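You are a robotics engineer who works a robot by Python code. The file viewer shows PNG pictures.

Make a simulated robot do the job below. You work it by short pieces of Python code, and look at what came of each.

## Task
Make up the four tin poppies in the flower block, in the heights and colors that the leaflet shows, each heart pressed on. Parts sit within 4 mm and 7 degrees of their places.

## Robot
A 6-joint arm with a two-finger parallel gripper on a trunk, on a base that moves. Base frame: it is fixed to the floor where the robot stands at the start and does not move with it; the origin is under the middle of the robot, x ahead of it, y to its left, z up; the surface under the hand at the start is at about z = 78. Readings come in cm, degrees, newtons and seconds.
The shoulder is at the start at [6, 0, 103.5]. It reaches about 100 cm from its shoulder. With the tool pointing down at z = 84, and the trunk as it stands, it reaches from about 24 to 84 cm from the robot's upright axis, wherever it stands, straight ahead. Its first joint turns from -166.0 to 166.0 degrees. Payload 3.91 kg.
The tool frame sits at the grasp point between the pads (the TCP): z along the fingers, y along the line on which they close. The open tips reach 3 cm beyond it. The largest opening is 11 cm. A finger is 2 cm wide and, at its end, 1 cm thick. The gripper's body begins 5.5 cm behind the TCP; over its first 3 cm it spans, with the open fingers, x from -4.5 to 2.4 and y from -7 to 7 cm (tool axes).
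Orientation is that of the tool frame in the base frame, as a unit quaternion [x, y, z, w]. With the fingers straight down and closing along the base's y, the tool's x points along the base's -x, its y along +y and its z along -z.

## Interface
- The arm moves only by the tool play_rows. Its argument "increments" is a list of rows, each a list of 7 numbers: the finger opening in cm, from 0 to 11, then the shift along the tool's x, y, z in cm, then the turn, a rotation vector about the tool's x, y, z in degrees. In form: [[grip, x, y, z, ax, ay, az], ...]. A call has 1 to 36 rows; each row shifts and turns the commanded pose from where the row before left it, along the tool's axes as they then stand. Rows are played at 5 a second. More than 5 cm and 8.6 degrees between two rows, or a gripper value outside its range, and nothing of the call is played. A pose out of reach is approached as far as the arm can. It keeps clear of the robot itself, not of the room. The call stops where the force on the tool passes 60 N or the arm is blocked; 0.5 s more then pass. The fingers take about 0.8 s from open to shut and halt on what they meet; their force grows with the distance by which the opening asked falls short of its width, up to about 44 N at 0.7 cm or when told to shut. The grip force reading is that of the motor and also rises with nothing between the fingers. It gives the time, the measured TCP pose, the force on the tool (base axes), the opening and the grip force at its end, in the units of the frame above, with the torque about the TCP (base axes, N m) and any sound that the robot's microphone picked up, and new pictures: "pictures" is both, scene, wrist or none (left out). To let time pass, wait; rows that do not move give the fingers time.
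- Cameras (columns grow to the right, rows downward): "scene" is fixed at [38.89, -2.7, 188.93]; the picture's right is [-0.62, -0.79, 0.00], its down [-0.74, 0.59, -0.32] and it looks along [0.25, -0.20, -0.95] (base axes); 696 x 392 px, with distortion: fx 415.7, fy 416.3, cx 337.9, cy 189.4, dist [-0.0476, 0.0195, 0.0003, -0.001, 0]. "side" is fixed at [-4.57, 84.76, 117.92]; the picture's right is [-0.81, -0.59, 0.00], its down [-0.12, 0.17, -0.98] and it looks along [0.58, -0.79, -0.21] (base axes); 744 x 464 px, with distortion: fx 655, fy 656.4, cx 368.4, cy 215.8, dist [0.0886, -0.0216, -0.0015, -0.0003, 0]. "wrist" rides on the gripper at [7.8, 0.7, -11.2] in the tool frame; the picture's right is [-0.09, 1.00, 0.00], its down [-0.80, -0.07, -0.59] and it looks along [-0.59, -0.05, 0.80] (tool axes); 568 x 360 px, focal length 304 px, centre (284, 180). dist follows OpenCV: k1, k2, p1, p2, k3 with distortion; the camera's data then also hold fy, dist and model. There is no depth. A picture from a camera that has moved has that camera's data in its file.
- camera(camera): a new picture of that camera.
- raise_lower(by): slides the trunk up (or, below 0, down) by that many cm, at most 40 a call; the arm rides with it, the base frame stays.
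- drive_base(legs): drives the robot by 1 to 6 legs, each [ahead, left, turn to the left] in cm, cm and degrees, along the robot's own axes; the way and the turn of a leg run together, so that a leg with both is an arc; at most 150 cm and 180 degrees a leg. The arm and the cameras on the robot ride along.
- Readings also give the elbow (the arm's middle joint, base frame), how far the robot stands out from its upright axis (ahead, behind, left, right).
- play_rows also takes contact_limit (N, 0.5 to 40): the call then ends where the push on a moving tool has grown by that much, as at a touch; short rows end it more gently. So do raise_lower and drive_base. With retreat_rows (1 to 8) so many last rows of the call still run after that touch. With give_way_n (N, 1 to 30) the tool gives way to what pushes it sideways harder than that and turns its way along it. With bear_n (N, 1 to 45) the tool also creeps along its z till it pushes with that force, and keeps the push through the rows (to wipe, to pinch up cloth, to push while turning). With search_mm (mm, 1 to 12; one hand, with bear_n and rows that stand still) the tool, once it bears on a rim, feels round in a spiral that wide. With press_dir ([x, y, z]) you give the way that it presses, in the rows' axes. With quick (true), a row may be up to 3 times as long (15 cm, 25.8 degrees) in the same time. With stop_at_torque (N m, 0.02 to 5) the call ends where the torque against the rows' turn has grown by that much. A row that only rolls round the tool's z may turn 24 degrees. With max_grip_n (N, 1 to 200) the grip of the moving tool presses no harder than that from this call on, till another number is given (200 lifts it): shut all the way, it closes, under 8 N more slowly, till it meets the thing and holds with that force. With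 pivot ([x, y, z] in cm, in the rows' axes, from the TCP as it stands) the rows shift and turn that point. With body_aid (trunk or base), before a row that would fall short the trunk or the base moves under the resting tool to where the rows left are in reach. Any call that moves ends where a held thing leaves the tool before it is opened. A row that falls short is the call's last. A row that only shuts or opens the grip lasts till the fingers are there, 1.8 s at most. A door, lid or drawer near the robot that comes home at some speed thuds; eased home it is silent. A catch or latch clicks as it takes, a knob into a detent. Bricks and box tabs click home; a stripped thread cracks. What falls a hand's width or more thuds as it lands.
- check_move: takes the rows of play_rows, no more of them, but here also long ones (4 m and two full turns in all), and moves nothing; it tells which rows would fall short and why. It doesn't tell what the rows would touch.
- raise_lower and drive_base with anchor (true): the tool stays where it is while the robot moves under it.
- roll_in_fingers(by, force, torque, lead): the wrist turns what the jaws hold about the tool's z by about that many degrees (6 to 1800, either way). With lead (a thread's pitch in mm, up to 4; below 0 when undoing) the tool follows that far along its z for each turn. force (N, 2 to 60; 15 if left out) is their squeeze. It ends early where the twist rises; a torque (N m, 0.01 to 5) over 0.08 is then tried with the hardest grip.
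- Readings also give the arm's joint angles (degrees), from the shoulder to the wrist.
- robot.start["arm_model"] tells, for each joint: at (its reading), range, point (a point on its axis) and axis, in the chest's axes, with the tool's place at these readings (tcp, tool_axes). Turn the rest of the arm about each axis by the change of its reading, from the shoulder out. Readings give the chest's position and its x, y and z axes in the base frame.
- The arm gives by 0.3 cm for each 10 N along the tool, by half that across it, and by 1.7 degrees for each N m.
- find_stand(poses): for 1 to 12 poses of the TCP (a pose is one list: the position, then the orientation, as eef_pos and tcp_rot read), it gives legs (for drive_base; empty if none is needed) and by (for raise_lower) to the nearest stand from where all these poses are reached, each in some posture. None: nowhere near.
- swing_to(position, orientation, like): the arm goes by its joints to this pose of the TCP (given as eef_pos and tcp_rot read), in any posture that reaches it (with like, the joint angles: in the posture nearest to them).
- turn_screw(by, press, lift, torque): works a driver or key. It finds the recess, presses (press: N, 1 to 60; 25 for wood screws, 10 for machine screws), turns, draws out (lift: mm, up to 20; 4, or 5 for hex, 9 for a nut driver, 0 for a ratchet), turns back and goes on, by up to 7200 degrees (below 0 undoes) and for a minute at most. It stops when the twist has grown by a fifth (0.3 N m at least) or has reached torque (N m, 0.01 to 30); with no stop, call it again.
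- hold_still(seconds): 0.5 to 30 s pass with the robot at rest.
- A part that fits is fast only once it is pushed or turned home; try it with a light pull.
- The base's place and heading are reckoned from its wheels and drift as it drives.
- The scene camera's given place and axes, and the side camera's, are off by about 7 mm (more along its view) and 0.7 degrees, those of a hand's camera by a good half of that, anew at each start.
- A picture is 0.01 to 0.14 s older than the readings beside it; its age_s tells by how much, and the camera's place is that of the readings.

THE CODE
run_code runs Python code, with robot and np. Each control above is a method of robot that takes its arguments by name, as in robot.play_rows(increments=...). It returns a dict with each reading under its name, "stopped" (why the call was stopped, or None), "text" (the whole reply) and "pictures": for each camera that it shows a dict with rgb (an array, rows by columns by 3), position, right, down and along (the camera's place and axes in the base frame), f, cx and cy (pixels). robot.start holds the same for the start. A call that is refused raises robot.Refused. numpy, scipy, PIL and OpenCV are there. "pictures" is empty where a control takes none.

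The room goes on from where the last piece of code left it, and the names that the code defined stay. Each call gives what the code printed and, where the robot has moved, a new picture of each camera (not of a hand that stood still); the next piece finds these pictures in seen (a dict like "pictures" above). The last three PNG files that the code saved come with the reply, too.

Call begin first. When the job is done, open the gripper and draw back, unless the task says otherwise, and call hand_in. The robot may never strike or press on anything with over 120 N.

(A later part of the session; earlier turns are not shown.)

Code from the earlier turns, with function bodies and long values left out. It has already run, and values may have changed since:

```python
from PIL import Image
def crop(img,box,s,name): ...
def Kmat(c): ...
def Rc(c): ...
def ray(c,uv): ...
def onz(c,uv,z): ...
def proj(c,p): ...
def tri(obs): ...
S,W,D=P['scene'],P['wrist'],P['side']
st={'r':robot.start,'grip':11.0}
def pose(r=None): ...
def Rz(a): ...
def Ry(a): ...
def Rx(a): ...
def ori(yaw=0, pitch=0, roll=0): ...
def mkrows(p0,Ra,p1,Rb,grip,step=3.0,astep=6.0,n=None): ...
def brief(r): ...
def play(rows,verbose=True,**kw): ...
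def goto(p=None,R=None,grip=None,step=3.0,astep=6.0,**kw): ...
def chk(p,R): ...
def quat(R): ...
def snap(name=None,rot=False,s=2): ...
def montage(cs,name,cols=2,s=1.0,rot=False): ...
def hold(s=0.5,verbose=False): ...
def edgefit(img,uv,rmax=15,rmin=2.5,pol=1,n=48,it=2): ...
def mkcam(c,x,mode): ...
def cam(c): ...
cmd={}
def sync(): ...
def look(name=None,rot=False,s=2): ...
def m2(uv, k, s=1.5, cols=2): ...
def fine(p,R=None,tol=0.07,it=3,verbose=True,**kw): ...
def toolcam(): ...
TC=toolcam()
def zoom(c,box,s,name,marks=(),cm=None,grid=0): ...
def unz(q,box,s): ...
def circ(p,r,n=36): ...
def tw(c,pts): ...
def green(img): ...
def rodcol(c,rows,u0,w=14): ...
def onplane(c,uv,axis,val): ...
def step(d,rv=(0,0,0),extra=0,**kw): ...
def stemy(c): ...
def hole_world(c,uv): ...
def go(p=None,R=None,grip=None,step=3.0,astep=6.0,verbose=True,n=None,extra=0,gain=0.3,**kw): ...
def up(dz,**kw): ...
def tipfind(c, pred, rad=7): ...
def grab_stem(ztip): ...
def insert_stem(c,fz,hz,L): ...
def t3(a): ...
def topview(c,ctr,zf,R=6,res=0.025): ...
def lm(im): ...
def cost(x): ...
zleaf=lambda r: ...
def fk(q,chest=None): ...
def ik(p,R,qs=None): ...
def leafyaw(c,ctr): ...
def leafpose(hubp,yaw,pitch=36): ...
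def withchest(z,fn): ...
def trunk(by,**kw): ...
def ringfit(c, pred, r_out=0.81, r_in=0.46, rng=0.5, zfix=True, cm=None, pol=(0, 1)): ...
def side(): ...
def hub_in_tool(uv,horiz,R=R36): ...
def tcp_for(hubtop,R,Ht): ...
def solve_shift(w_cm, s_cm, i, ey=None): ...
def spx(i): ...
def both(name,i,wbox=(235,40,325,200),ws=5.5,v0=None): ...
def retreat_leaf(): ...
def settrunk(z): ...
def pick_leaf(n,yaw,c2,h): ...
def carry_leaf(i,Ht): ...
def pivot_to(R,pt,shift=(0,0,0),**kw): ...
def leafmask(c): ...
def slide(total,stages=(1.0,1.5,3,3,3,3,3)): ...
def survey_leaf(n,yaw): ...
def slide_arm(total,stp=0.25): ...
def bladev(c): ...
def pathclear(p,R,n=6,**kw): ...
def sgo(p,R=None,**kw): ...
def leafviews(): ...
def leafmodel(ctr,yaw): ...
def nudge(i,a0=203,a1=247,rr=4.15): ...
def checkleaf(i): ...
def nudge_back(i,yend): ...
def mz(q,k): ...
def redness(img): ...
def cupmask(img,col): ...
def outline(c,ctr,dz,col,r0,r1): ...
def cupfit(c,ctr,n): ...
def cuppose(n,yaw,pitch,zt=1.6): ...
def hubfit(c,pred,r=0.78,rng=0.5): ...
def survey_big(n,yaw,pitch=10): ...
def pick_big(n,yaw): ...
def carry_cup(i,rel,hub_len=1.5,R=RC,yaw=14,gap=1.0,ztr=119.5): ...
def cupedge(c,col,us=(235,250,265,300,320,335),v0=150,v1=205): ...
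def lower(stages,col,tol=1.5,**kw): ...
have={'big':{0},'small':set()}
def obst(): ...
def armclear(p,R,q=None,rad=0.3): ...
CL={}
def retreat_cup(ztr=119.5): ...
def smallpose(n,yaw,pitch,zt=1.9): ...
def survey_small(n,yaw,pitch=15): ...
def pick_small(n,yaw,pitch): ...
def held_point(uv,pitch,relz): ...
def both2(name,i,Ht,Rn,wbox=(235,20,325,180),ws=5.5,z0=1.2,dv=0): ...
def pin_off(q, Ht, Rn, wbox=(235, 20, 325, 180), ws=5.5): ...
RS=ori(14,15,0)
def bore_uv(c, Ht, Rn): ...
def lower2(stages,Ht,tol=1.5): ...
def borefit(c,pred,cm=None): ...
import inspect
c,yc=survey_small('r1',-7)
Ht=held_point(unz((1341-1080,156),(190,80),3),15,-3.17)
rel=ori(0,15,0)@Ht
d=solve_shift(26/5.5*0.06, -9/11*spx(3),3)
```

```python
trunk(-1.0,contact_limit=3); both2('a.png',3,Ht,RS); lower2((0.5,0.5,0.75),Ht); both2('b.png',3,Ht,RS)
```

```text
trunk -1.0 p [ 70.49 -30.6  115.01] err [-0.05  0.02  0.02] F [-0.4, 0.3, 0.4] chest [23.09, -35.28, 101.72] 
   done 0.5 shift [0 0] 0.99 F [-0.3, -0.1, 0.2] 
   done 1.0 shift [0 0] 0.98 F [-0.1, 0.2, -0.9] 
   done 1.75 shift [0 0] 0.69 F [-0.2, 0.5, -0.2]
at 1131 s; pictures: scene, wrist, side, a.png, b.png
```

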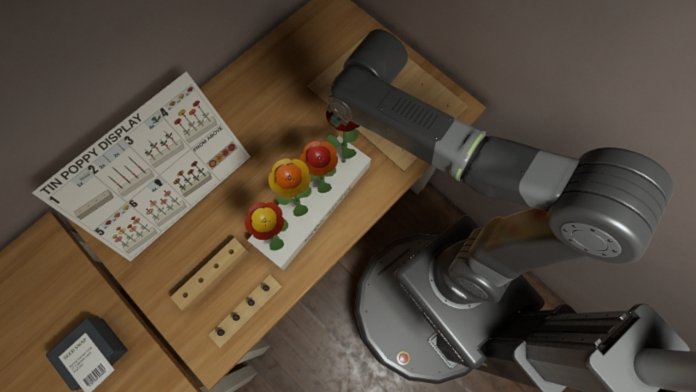

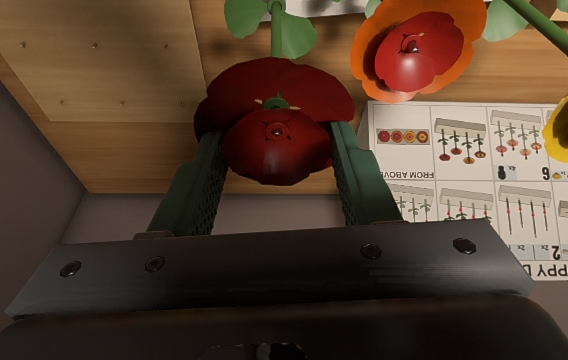

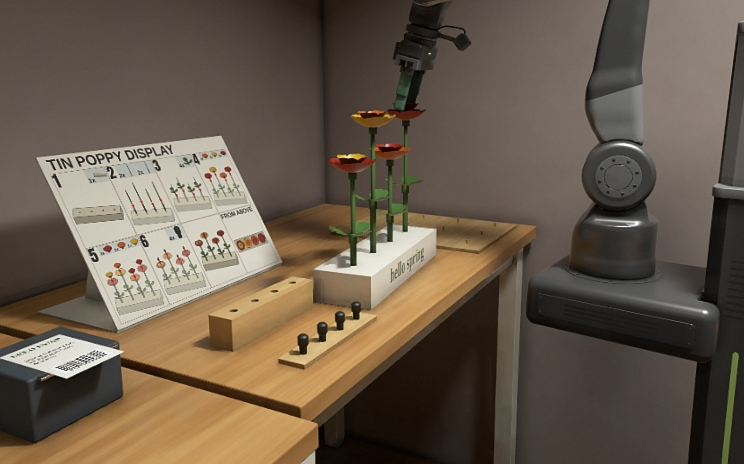

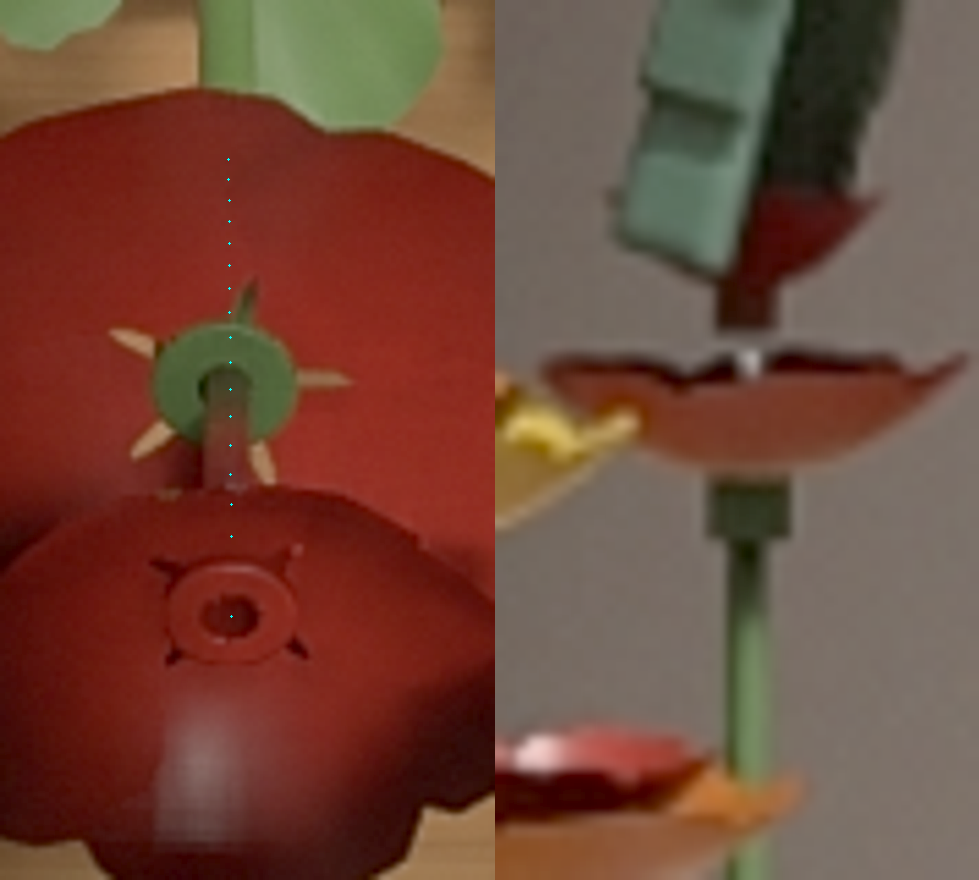

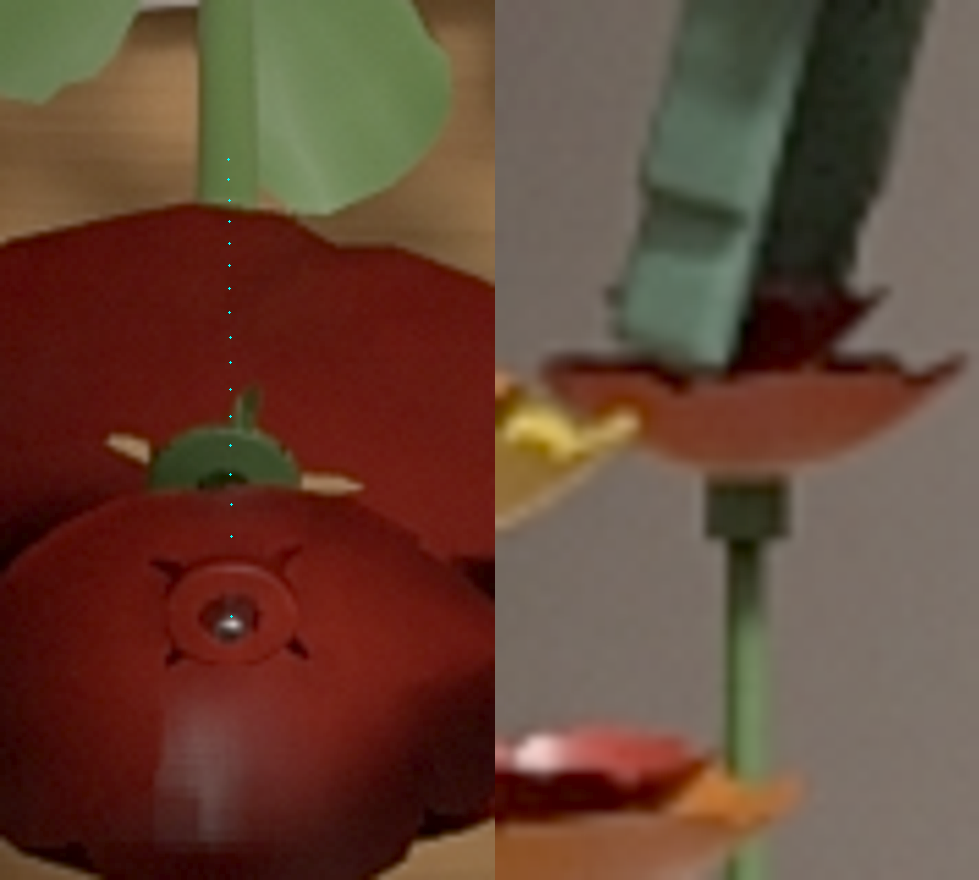

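```python
trunk(-0.2,contact_limit=3); both2('a.png',3,Ht,RS)
go(grip=5.8,extra=3); have['small'].add(3); both2('b.png',3,Ht,RS)
up(3,step=0.5,contact_limit=4); both2('c.png',3,Ht,RS)
```

```text
trunk -0.2 p [ 70.63 -30.59 112.9 ] err [ 0.09  0.03 -0.14] F [0.1, -0.3, -0.2] chest [23.16, -35.38, 99.62] 
t1133 p [ 70.46 -30.57 112.97] err [-0.08  0.05 -0.07] [-0.44  0.01 -0.15] F [-0.7 -0.1  0.3] op 5.77 0.0  
t1135 p [ 70.58 -30.53 115.93] err [ 0.04  0.09 -0.11] [-0.44  0.01 -0.15] F [ 0.5  0.3 -0.6] op 5.77 0.0
at 1136 s; pictures: scene, wrist, side, a.png, b.png, c.png
```

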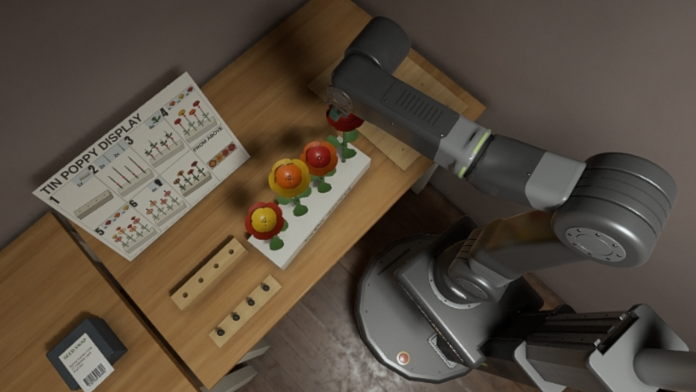

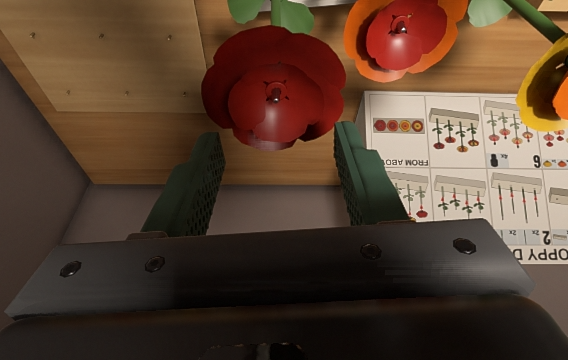

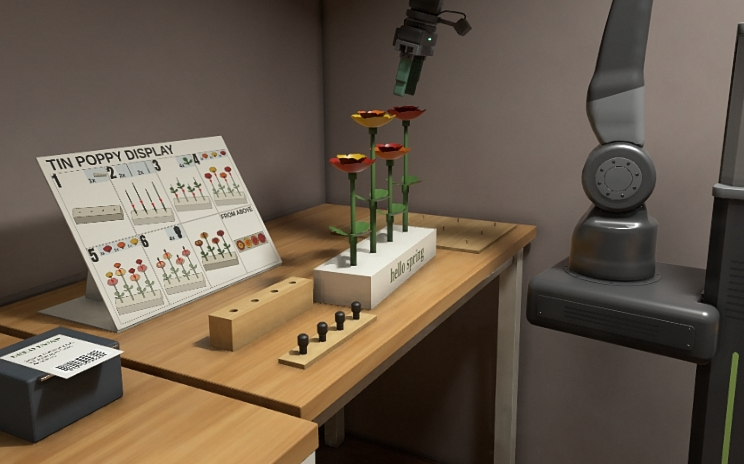

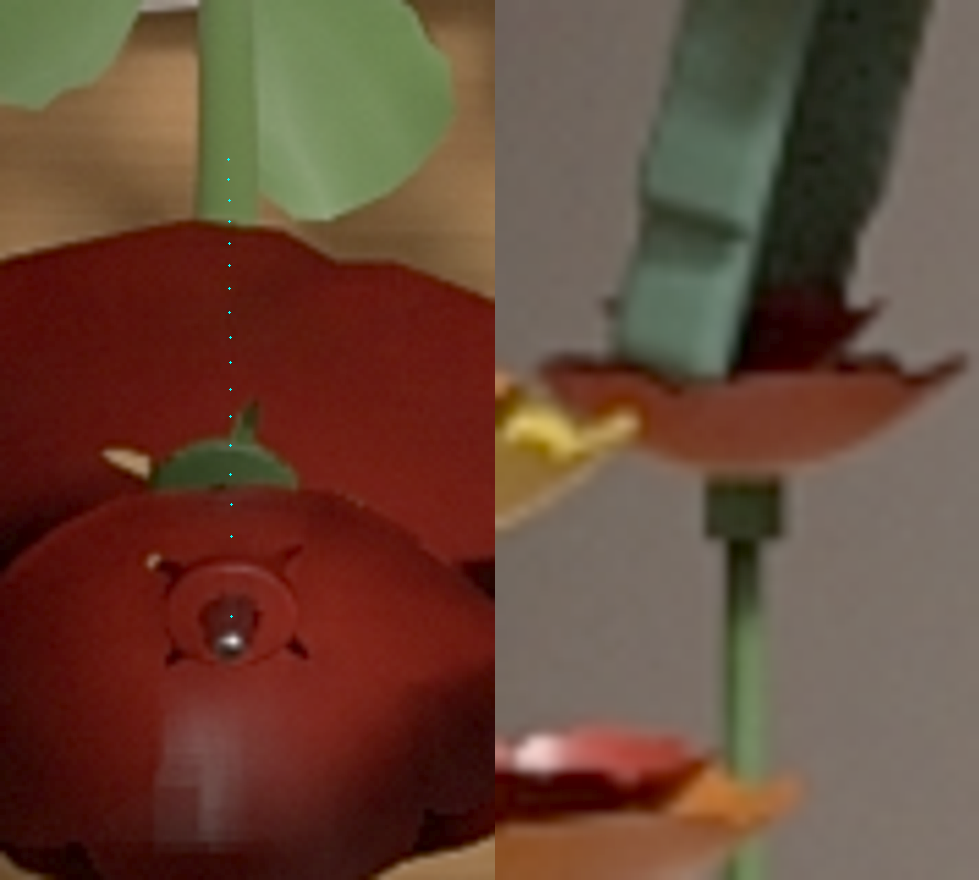

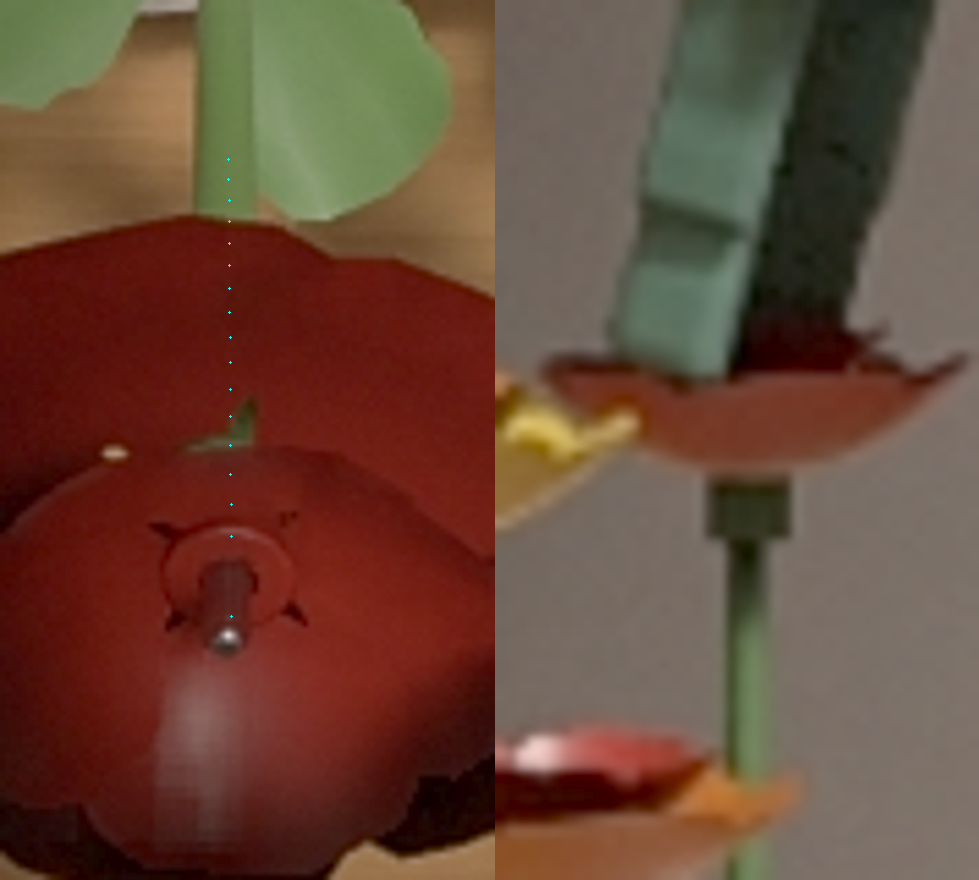

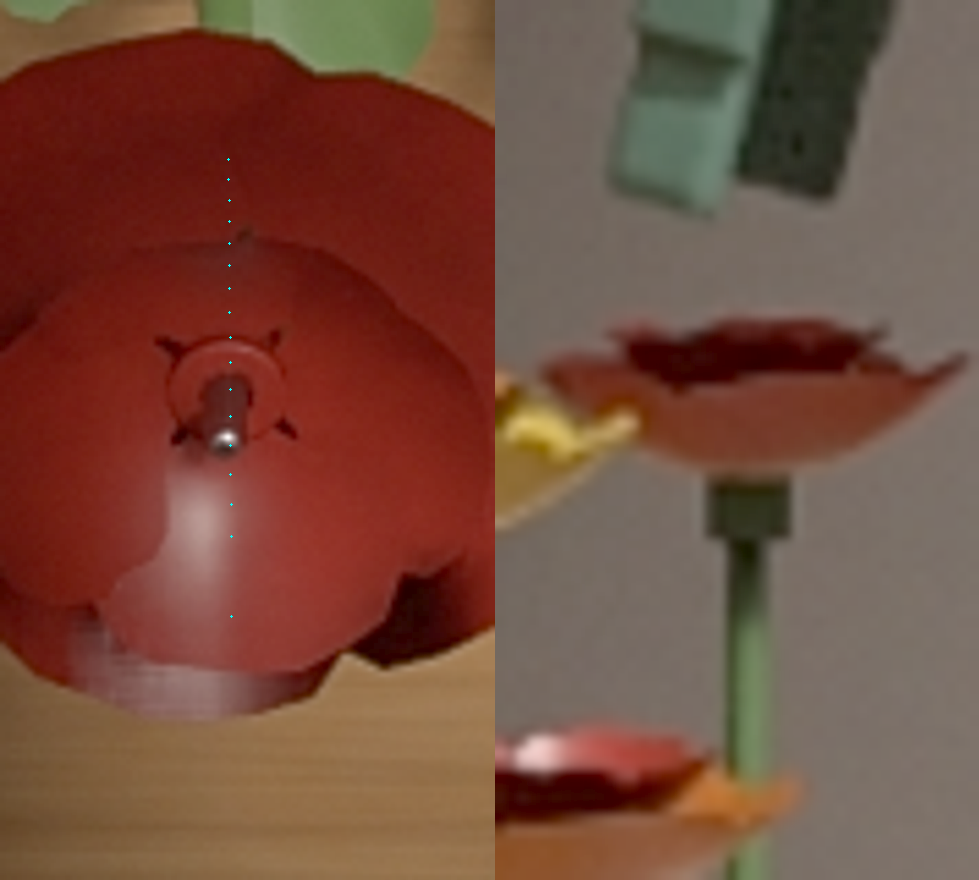

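```python
trunk(3.6)
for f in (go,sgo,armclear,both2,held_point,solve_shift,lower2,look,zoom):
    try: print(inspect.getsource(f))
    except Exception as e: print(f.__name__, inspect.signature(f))
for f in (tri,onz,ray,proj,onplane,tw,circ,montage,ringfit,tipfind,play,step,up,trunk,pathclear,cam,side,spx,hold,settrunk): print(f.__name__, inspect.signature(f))
print(TC)
print(st.keys())
```

```text
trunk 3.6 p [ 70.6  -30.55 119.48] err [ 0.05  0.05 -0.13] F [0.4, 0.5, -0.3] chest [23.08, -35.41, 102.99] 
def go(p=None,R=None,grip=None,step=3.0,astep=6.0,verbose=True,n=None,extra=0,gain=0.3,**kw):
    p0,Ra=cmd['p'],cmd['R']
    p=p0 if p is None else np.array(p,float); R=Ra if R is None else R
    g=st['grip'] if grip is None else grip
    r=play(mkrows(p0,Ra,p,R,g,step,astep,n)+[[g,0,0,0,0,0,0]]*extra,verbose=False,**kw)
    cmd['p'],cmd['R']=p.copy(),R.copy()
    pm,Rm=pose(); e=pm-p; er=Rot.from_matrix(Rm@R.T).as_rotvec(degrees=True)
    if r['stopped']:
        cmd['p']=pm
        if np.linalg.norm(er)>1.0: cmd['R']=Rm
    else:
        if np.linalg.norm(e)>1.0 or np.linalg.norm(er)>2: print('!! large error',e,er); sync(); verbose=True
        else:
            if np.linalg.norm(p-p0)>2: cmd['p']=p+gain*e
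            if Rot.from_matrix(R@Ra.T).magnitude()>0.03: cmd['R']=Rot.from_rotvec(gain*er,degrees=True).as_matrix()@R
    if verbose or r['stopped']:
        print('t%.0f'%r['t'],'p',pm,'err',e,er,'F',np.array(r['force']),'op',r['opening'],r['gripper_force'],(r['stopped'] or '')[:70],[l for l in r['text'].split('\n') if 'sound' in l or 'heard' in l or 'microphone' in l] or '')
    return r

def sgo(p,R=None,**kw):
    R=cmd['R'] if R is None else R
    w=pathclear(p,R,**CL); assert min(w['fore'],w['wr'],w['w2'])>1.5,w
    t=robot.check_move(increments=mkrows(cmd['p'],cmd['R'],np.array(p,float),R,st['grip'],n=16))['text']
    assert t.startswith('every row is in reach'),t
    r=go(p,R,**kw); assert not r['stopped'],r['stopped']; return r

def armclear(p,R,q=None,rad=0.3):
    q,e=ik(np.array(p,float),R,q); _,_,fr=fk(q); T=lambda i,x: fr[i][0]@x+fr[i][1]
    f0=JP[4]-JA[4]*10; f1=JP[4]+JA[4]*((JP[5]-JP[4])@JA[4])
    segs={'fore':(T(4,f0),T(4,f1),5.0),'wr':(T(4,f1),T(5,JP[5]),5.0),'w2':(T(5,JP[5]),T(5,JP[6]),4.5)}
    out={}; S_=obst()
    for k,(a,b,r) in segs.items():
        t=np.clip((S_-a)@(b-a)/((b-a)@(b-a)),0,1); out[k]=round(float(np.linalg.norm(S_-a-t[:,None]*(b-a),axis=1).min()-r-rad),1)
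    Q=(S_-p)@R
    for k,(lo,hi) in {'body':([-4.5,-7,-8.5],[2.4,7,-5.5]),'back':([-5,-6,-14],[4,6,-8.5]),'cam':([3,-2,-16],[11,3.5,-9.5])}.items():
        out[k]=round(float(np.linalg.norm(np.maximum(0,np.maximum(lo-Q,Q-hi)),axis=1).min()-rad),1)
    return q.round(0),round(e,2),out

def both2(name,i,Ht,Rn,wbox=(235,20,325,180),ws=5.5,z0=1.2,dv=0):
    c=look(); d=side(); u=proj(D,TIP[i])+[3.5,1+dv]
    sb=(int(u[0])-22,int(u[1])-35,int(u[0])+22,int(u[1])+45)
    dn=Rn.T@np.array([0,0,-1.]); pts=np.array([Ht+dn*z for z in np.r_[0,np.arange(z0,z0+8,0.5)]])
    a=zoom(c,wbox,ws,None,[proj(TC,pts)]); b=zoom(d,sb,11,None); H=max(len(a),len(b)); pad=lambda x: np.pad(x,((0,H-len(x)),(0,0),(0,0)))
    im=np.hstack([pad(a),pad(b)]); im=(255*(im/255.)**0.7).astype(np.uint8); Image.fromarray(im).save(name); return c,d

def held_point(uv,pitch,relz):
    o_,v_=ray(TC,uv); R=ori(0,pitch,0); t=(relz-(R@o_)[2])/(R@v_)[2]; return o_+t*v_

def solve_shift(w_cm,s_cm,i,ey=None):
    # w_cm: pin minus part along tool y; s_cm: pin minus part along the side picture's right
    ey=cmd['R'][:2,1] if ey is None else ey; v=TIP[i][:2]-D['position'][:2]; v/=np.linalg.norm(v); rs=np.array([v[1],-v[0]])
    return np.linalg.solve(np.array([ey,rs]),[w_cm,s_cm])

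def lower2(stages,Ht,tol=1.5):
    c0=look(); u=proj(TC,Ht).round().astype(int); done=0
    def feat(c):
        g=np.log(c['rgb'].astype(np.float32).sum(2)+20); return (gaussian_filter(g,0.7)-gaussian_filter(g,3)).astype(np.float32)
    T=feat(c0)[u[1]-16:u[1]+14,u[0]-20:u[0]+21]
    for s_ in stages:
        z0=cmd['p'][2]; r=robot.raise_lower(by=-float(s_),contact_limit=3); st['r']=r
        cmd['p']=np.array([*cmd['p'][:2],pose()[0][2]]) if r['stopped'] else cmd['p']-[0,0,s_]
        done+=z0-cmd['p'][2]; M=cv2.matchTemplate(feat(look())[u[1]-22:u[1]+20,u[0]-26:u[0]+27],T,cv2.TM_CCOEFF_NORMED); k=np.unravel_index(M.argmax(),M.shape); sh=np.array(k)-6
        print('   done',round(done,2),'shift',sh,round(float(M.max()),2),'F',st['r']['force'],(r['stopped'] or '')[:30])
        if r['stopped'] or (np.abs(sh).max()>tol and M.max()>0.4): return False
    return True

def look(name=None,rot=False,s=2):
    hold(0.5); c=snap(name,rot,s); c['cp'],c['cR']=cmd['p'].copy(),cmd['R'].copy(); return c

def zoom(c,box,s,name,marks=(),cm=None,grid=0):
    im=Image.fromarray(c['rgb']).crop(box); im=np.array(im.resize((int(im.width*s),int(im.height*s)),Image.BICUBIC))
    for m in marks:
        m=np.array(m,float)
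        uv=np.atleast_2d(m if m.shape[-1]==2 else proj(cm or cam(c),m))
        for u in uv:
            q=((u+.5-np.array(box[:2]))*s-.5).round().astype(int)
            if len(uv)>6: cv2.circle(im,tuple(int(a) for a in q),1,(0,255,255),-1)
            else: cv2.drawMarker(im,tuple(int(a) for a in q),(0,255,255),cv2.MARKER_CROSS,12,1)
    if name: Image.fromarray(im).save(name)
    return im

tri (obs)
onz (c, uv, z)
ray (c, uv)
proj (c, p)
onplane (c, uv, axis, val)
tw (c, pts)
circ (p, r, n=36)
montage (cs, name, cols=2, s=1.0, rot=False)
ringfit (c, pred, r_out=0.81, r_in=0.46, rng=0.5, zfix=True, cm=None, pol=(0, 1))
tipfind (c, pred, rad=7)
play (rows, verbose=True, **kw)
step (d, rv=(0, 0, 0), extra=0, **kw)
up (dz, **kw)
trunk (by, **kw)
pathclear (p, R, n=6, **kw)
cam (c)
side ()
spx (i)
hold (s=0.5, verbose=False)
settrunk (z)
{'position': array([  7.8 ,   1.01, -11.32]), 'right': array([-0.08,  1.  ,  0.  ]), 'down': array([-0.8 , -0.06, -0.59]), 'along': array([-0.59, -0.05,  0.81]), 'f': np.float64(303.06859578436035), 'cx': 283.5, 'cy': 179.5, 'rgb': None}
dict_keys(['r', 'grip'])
at 1137 s; pictures: scene, wrist, side
```

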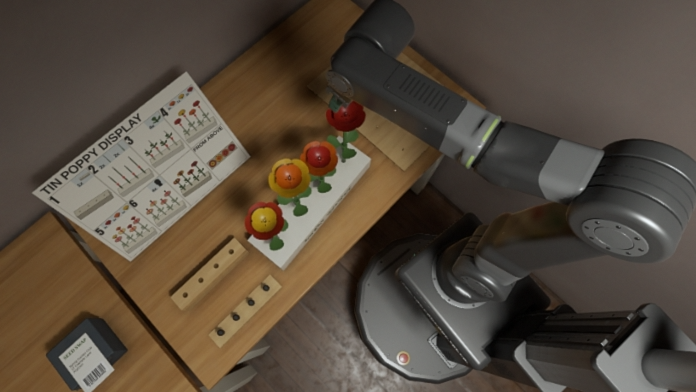

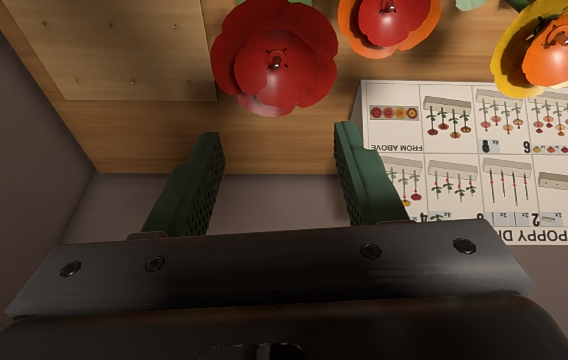

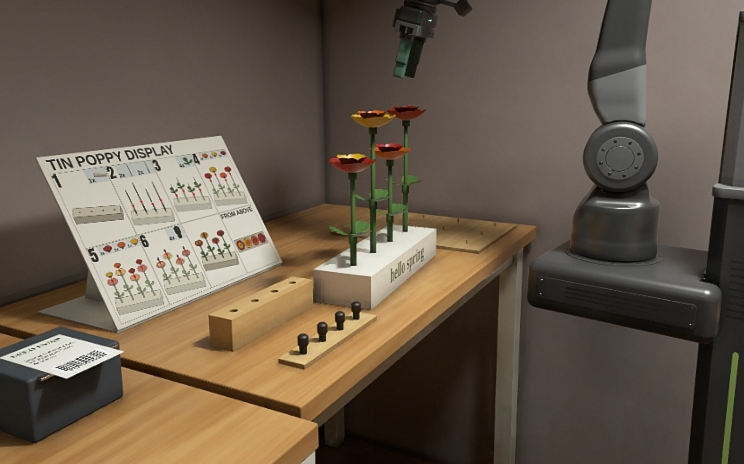

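```python
RV=ori(14,0,0)
sgo([62,-10,120],ori(14,8,0)); sgo([55,14,116],RV); 
print(armclear([55,13,92],RV), armclear([57,5,84],RV))
sgo([55,13,94],RV)
HS=[look()]
sgo([55,17.5,89],RV); HS.append(look())
sgo([56.5,7.5,89],RV); HS.append(look())
montage(HS,'a.png',cols=2,s=1.5)
zoom(side(),(270,285,390,375),9,'b.png');
```

```text
t1140 p [ 62.19  -9.79 119.79] err [ 0.19  0.21 -0.21] [-0.06  0.02  0.05] F [ 0.  -0.5  0.6] op 5.77 0.0  
t1142 p [ 54.9   14.11 115.94] err [-0.1   0.11 -0.06] [-0.31 -0.27 -0.22] F [ 0.2 -0.4 -0.7] op 5.77 0.0  
(array([-69.,  46.,   0.,  78.,   0.,  56.,  55.]), np.float64(0.0), {'fore': 17.5, 'wr': 13.0, 'w2': 11.0, 'body': 8.0, 'back': 8.6, 'cam': 14.5}) (array([-63.,  49.,   0.,  91.,   0.,  40.,  49.]), np.float64(0.0), {'fore': 8.7, 'wr': 2.7, 'w2': 3.1, 'body': -0.3, 'back': 0.9, 'cam': 7.6})
t1144 p [54.99 12.89 93.79] err [-0.01 -0.11 -0.21] [-0.03  0.23 -0.22] F [ 0.2 -0.1  0. ] op 5.77 0.1  
t1146 p [54.93 17.61 88.84] err [-0.07  0.11 -0.16] [-0.03  0.23 -0.22] F [-0.6  0.5 -0.7] op 5.77 0.1  
t1147 p [56.43  7.47 89.15] err [-0.07 -0.03  0.15] [ 0.07  0.36 -0.22] F [-0.7 -0.9 -0.6] op 5.77 0.0
at 1148 s; pictures: scene, wrist, side, a.png, b.png
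```

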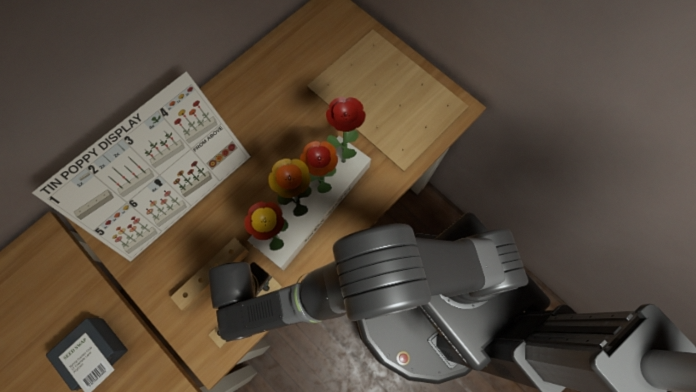

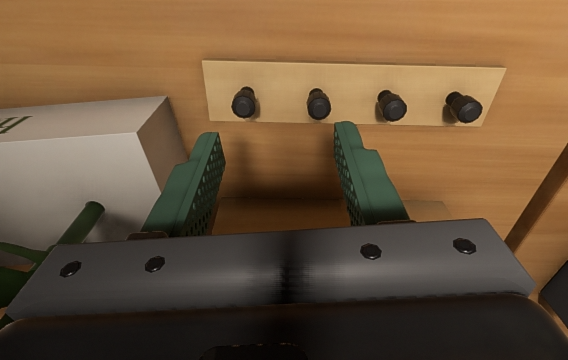

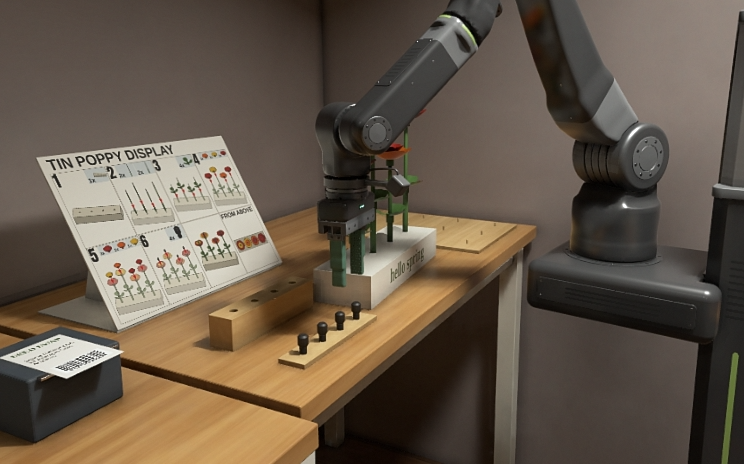

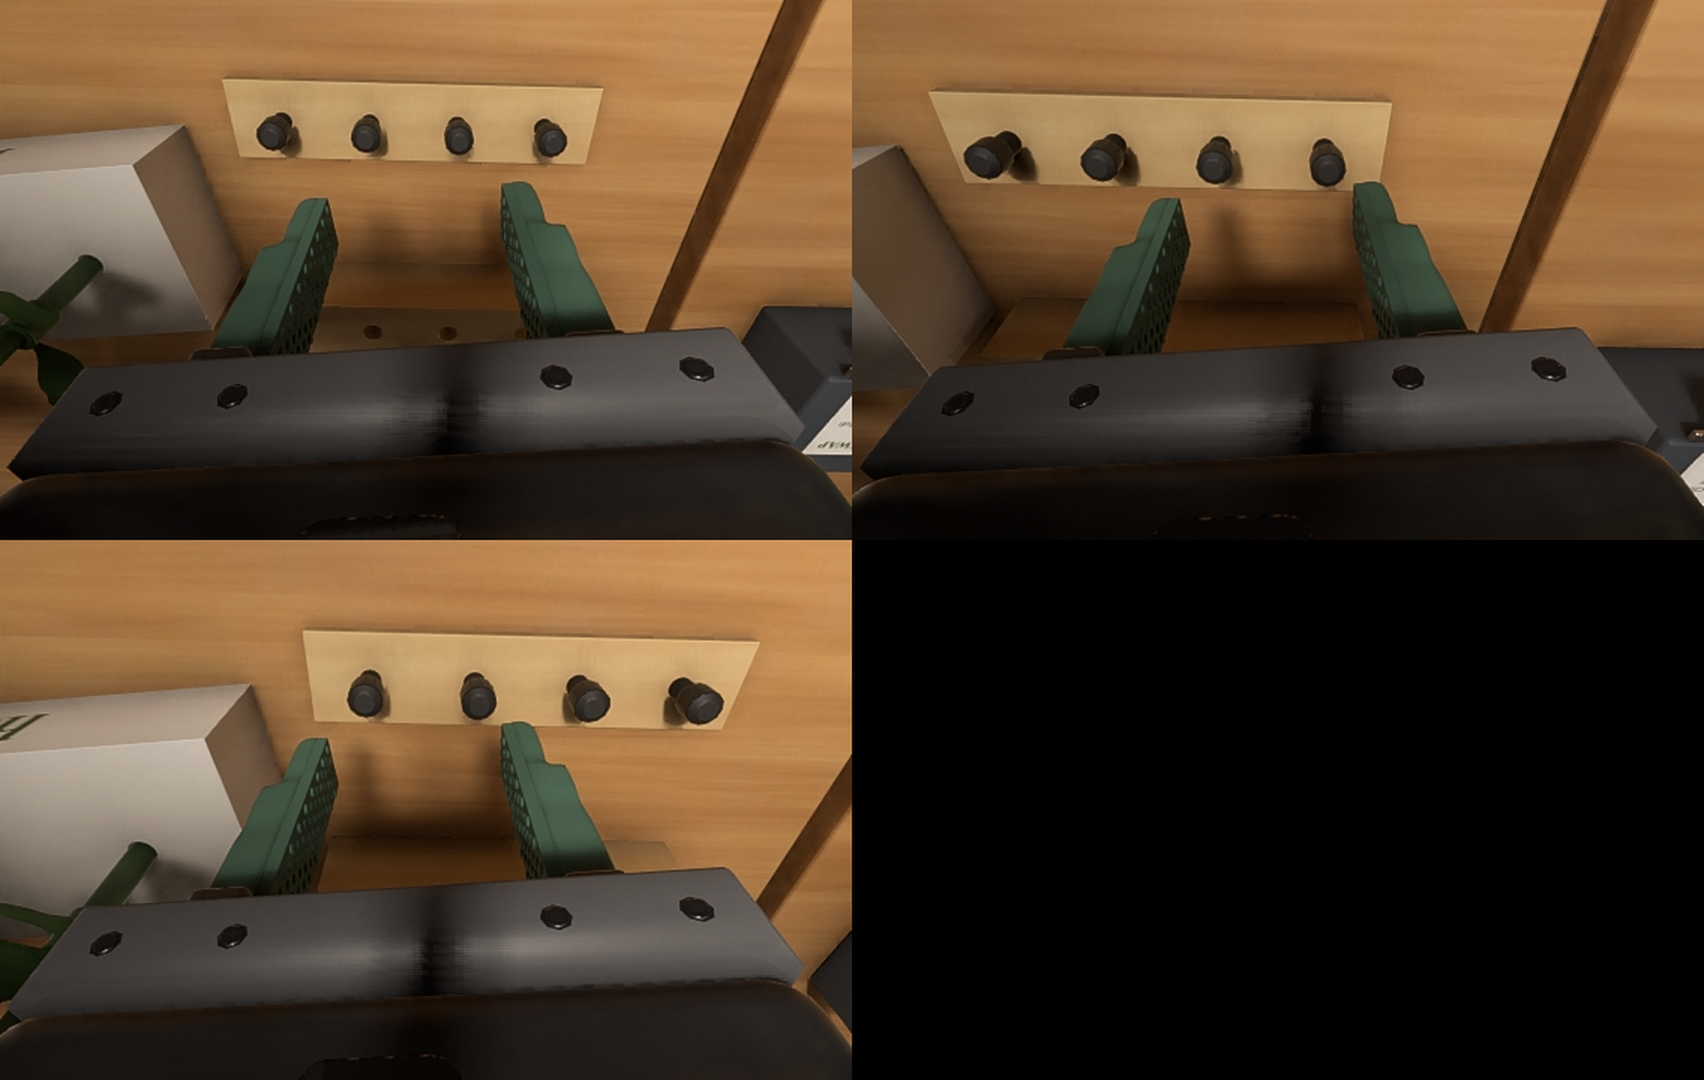

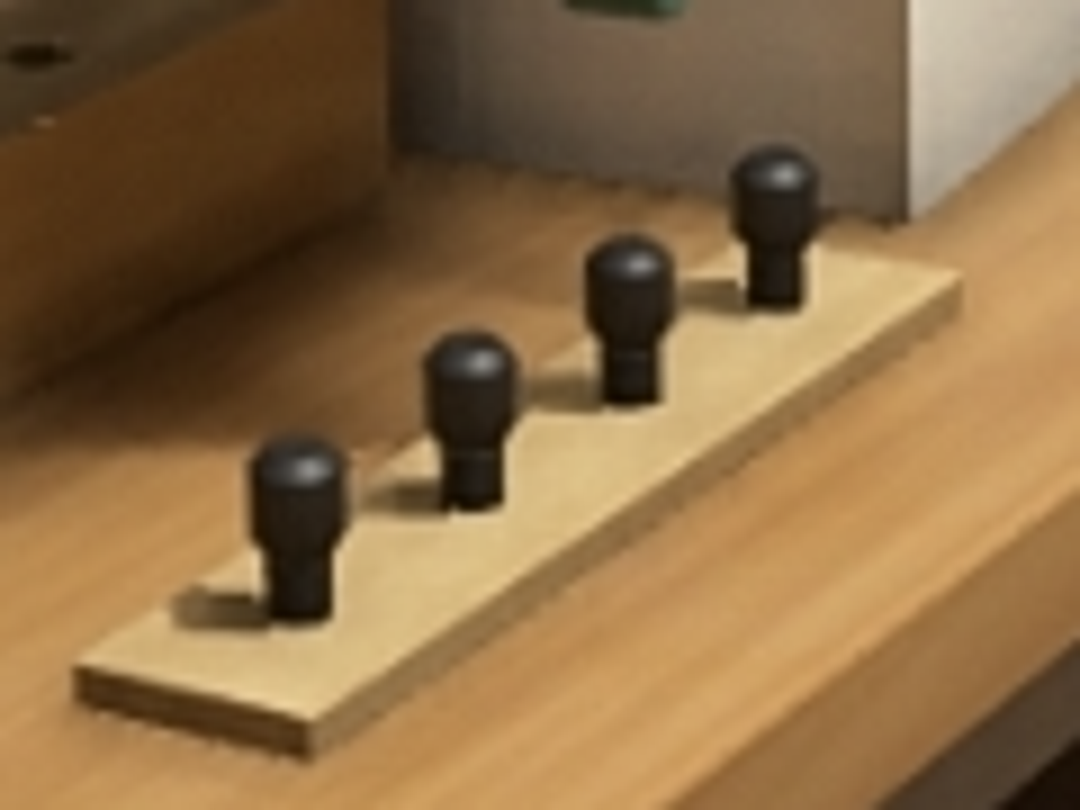

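```python
a=zoom(HS[2],(220,75,500,135),6,None); b=zoom(HS[1],(65,75,345,135),6,None); c_=zoom(HS[0],(160,60,440,120),6,None)
im=np.vstack([a,b,c_]); Image.fromarray((255*(im/255.)**0.6).astype(np.uint8)).save('a.png')
print(CL)
```

```text
{}
at 1148 s; pictures: a.png
```

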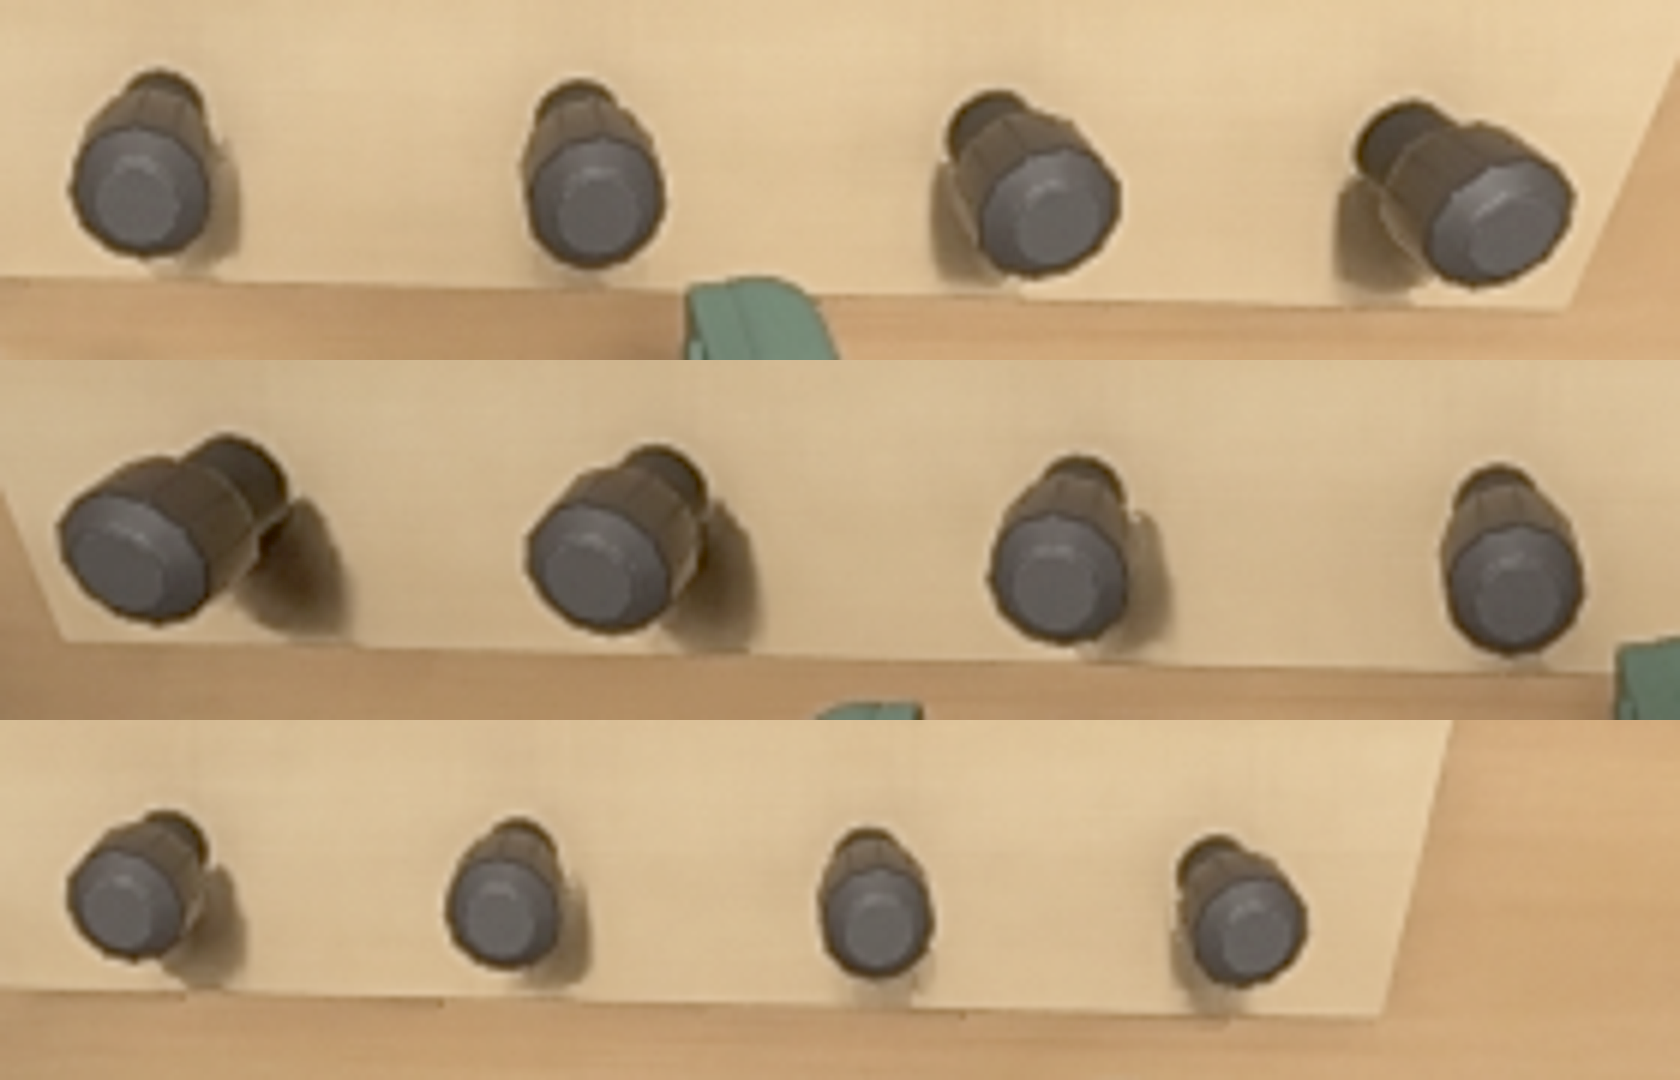

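```python
T2=[(136,198),(596,209),(1057,220),(1517,229)]; T1=[(118,203),(590,214),(1055,225),(1517,235)]; T0=[(121,188),(501,195),(878,203),(1255,211)]
HT=[]
for k in range(4):
    p,res=tri([(cam(HS[2]),unz(T2[k],(220,75),6)),(cam(HS[1]),unz(T1[k],(65,75),6)),(cam(HS[0]),unz(T0[k],(160,60),6))]); HT.append(p); print(p,res)
HT=np.array(HT); print(np.linalg.norm(np.diff(HT,axis=0),axis=1))
def hmodel(t,L=3.1,rh=0.87,rs=0.58,z1=0.4,z2=1.5):
    return [circ(t,0.45,16),circ(t-[0,0,z1],rh,24),circ(t-[0,0,z2],rh,24),circ(t-[0,0,L],rs,24)]
M=sum([hmodel(t) for t in HT],[])
a=zoom(HS[2],(220,75,500,135),6,None,M); b=zoom(HS[1],(65,75,345,135),6,None,M); c_=zoom(HS[0],(160,60,440,120),6,None,M)
im=np.vstack([a,b,c_]); Image.fromarray((255*(im/255.)**0.6).astype(np.uint8)).save('a.png')
d=side(); 
print([proj(D,t) for t in HT], np.linalg.norm(HT-D['position'],axis=1))
im=zoom(d,(285,295,375,360),16,None); Image.fromarray((255*(im/255.)**0.6).astype(np.uint8)).save('b.png')
```

```text
[56.9   5.16 81.52] [array([0.2, 0.5]), array([-0.1, -1. ]), array([-0.1,  0.5])]
[56.22 10.18 81.47] [array([-0. ,  0.3]), array([-0.4, -1.2]), array([0.3, 0.8])]
[55.48 15.18 81.6 ] [array([-0.3,  0.2]), array([-0.7, -1.2]), array([0.7, 0.8])]
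[54.73 20.12 81.76] [array([-0.4,  0.3]), array([-0.8, -1.3]), array([0.9, 0.8])]
[5.06 5.06 5.  ]
[array([351.03, 305.12]), array([334.73, 315.35]), array([317.3 , 325.49]), array([298.59, 336.27])] [106.95 102.89  98.83  94.88]
at 1148 s; pictures: a.png, b.png
```

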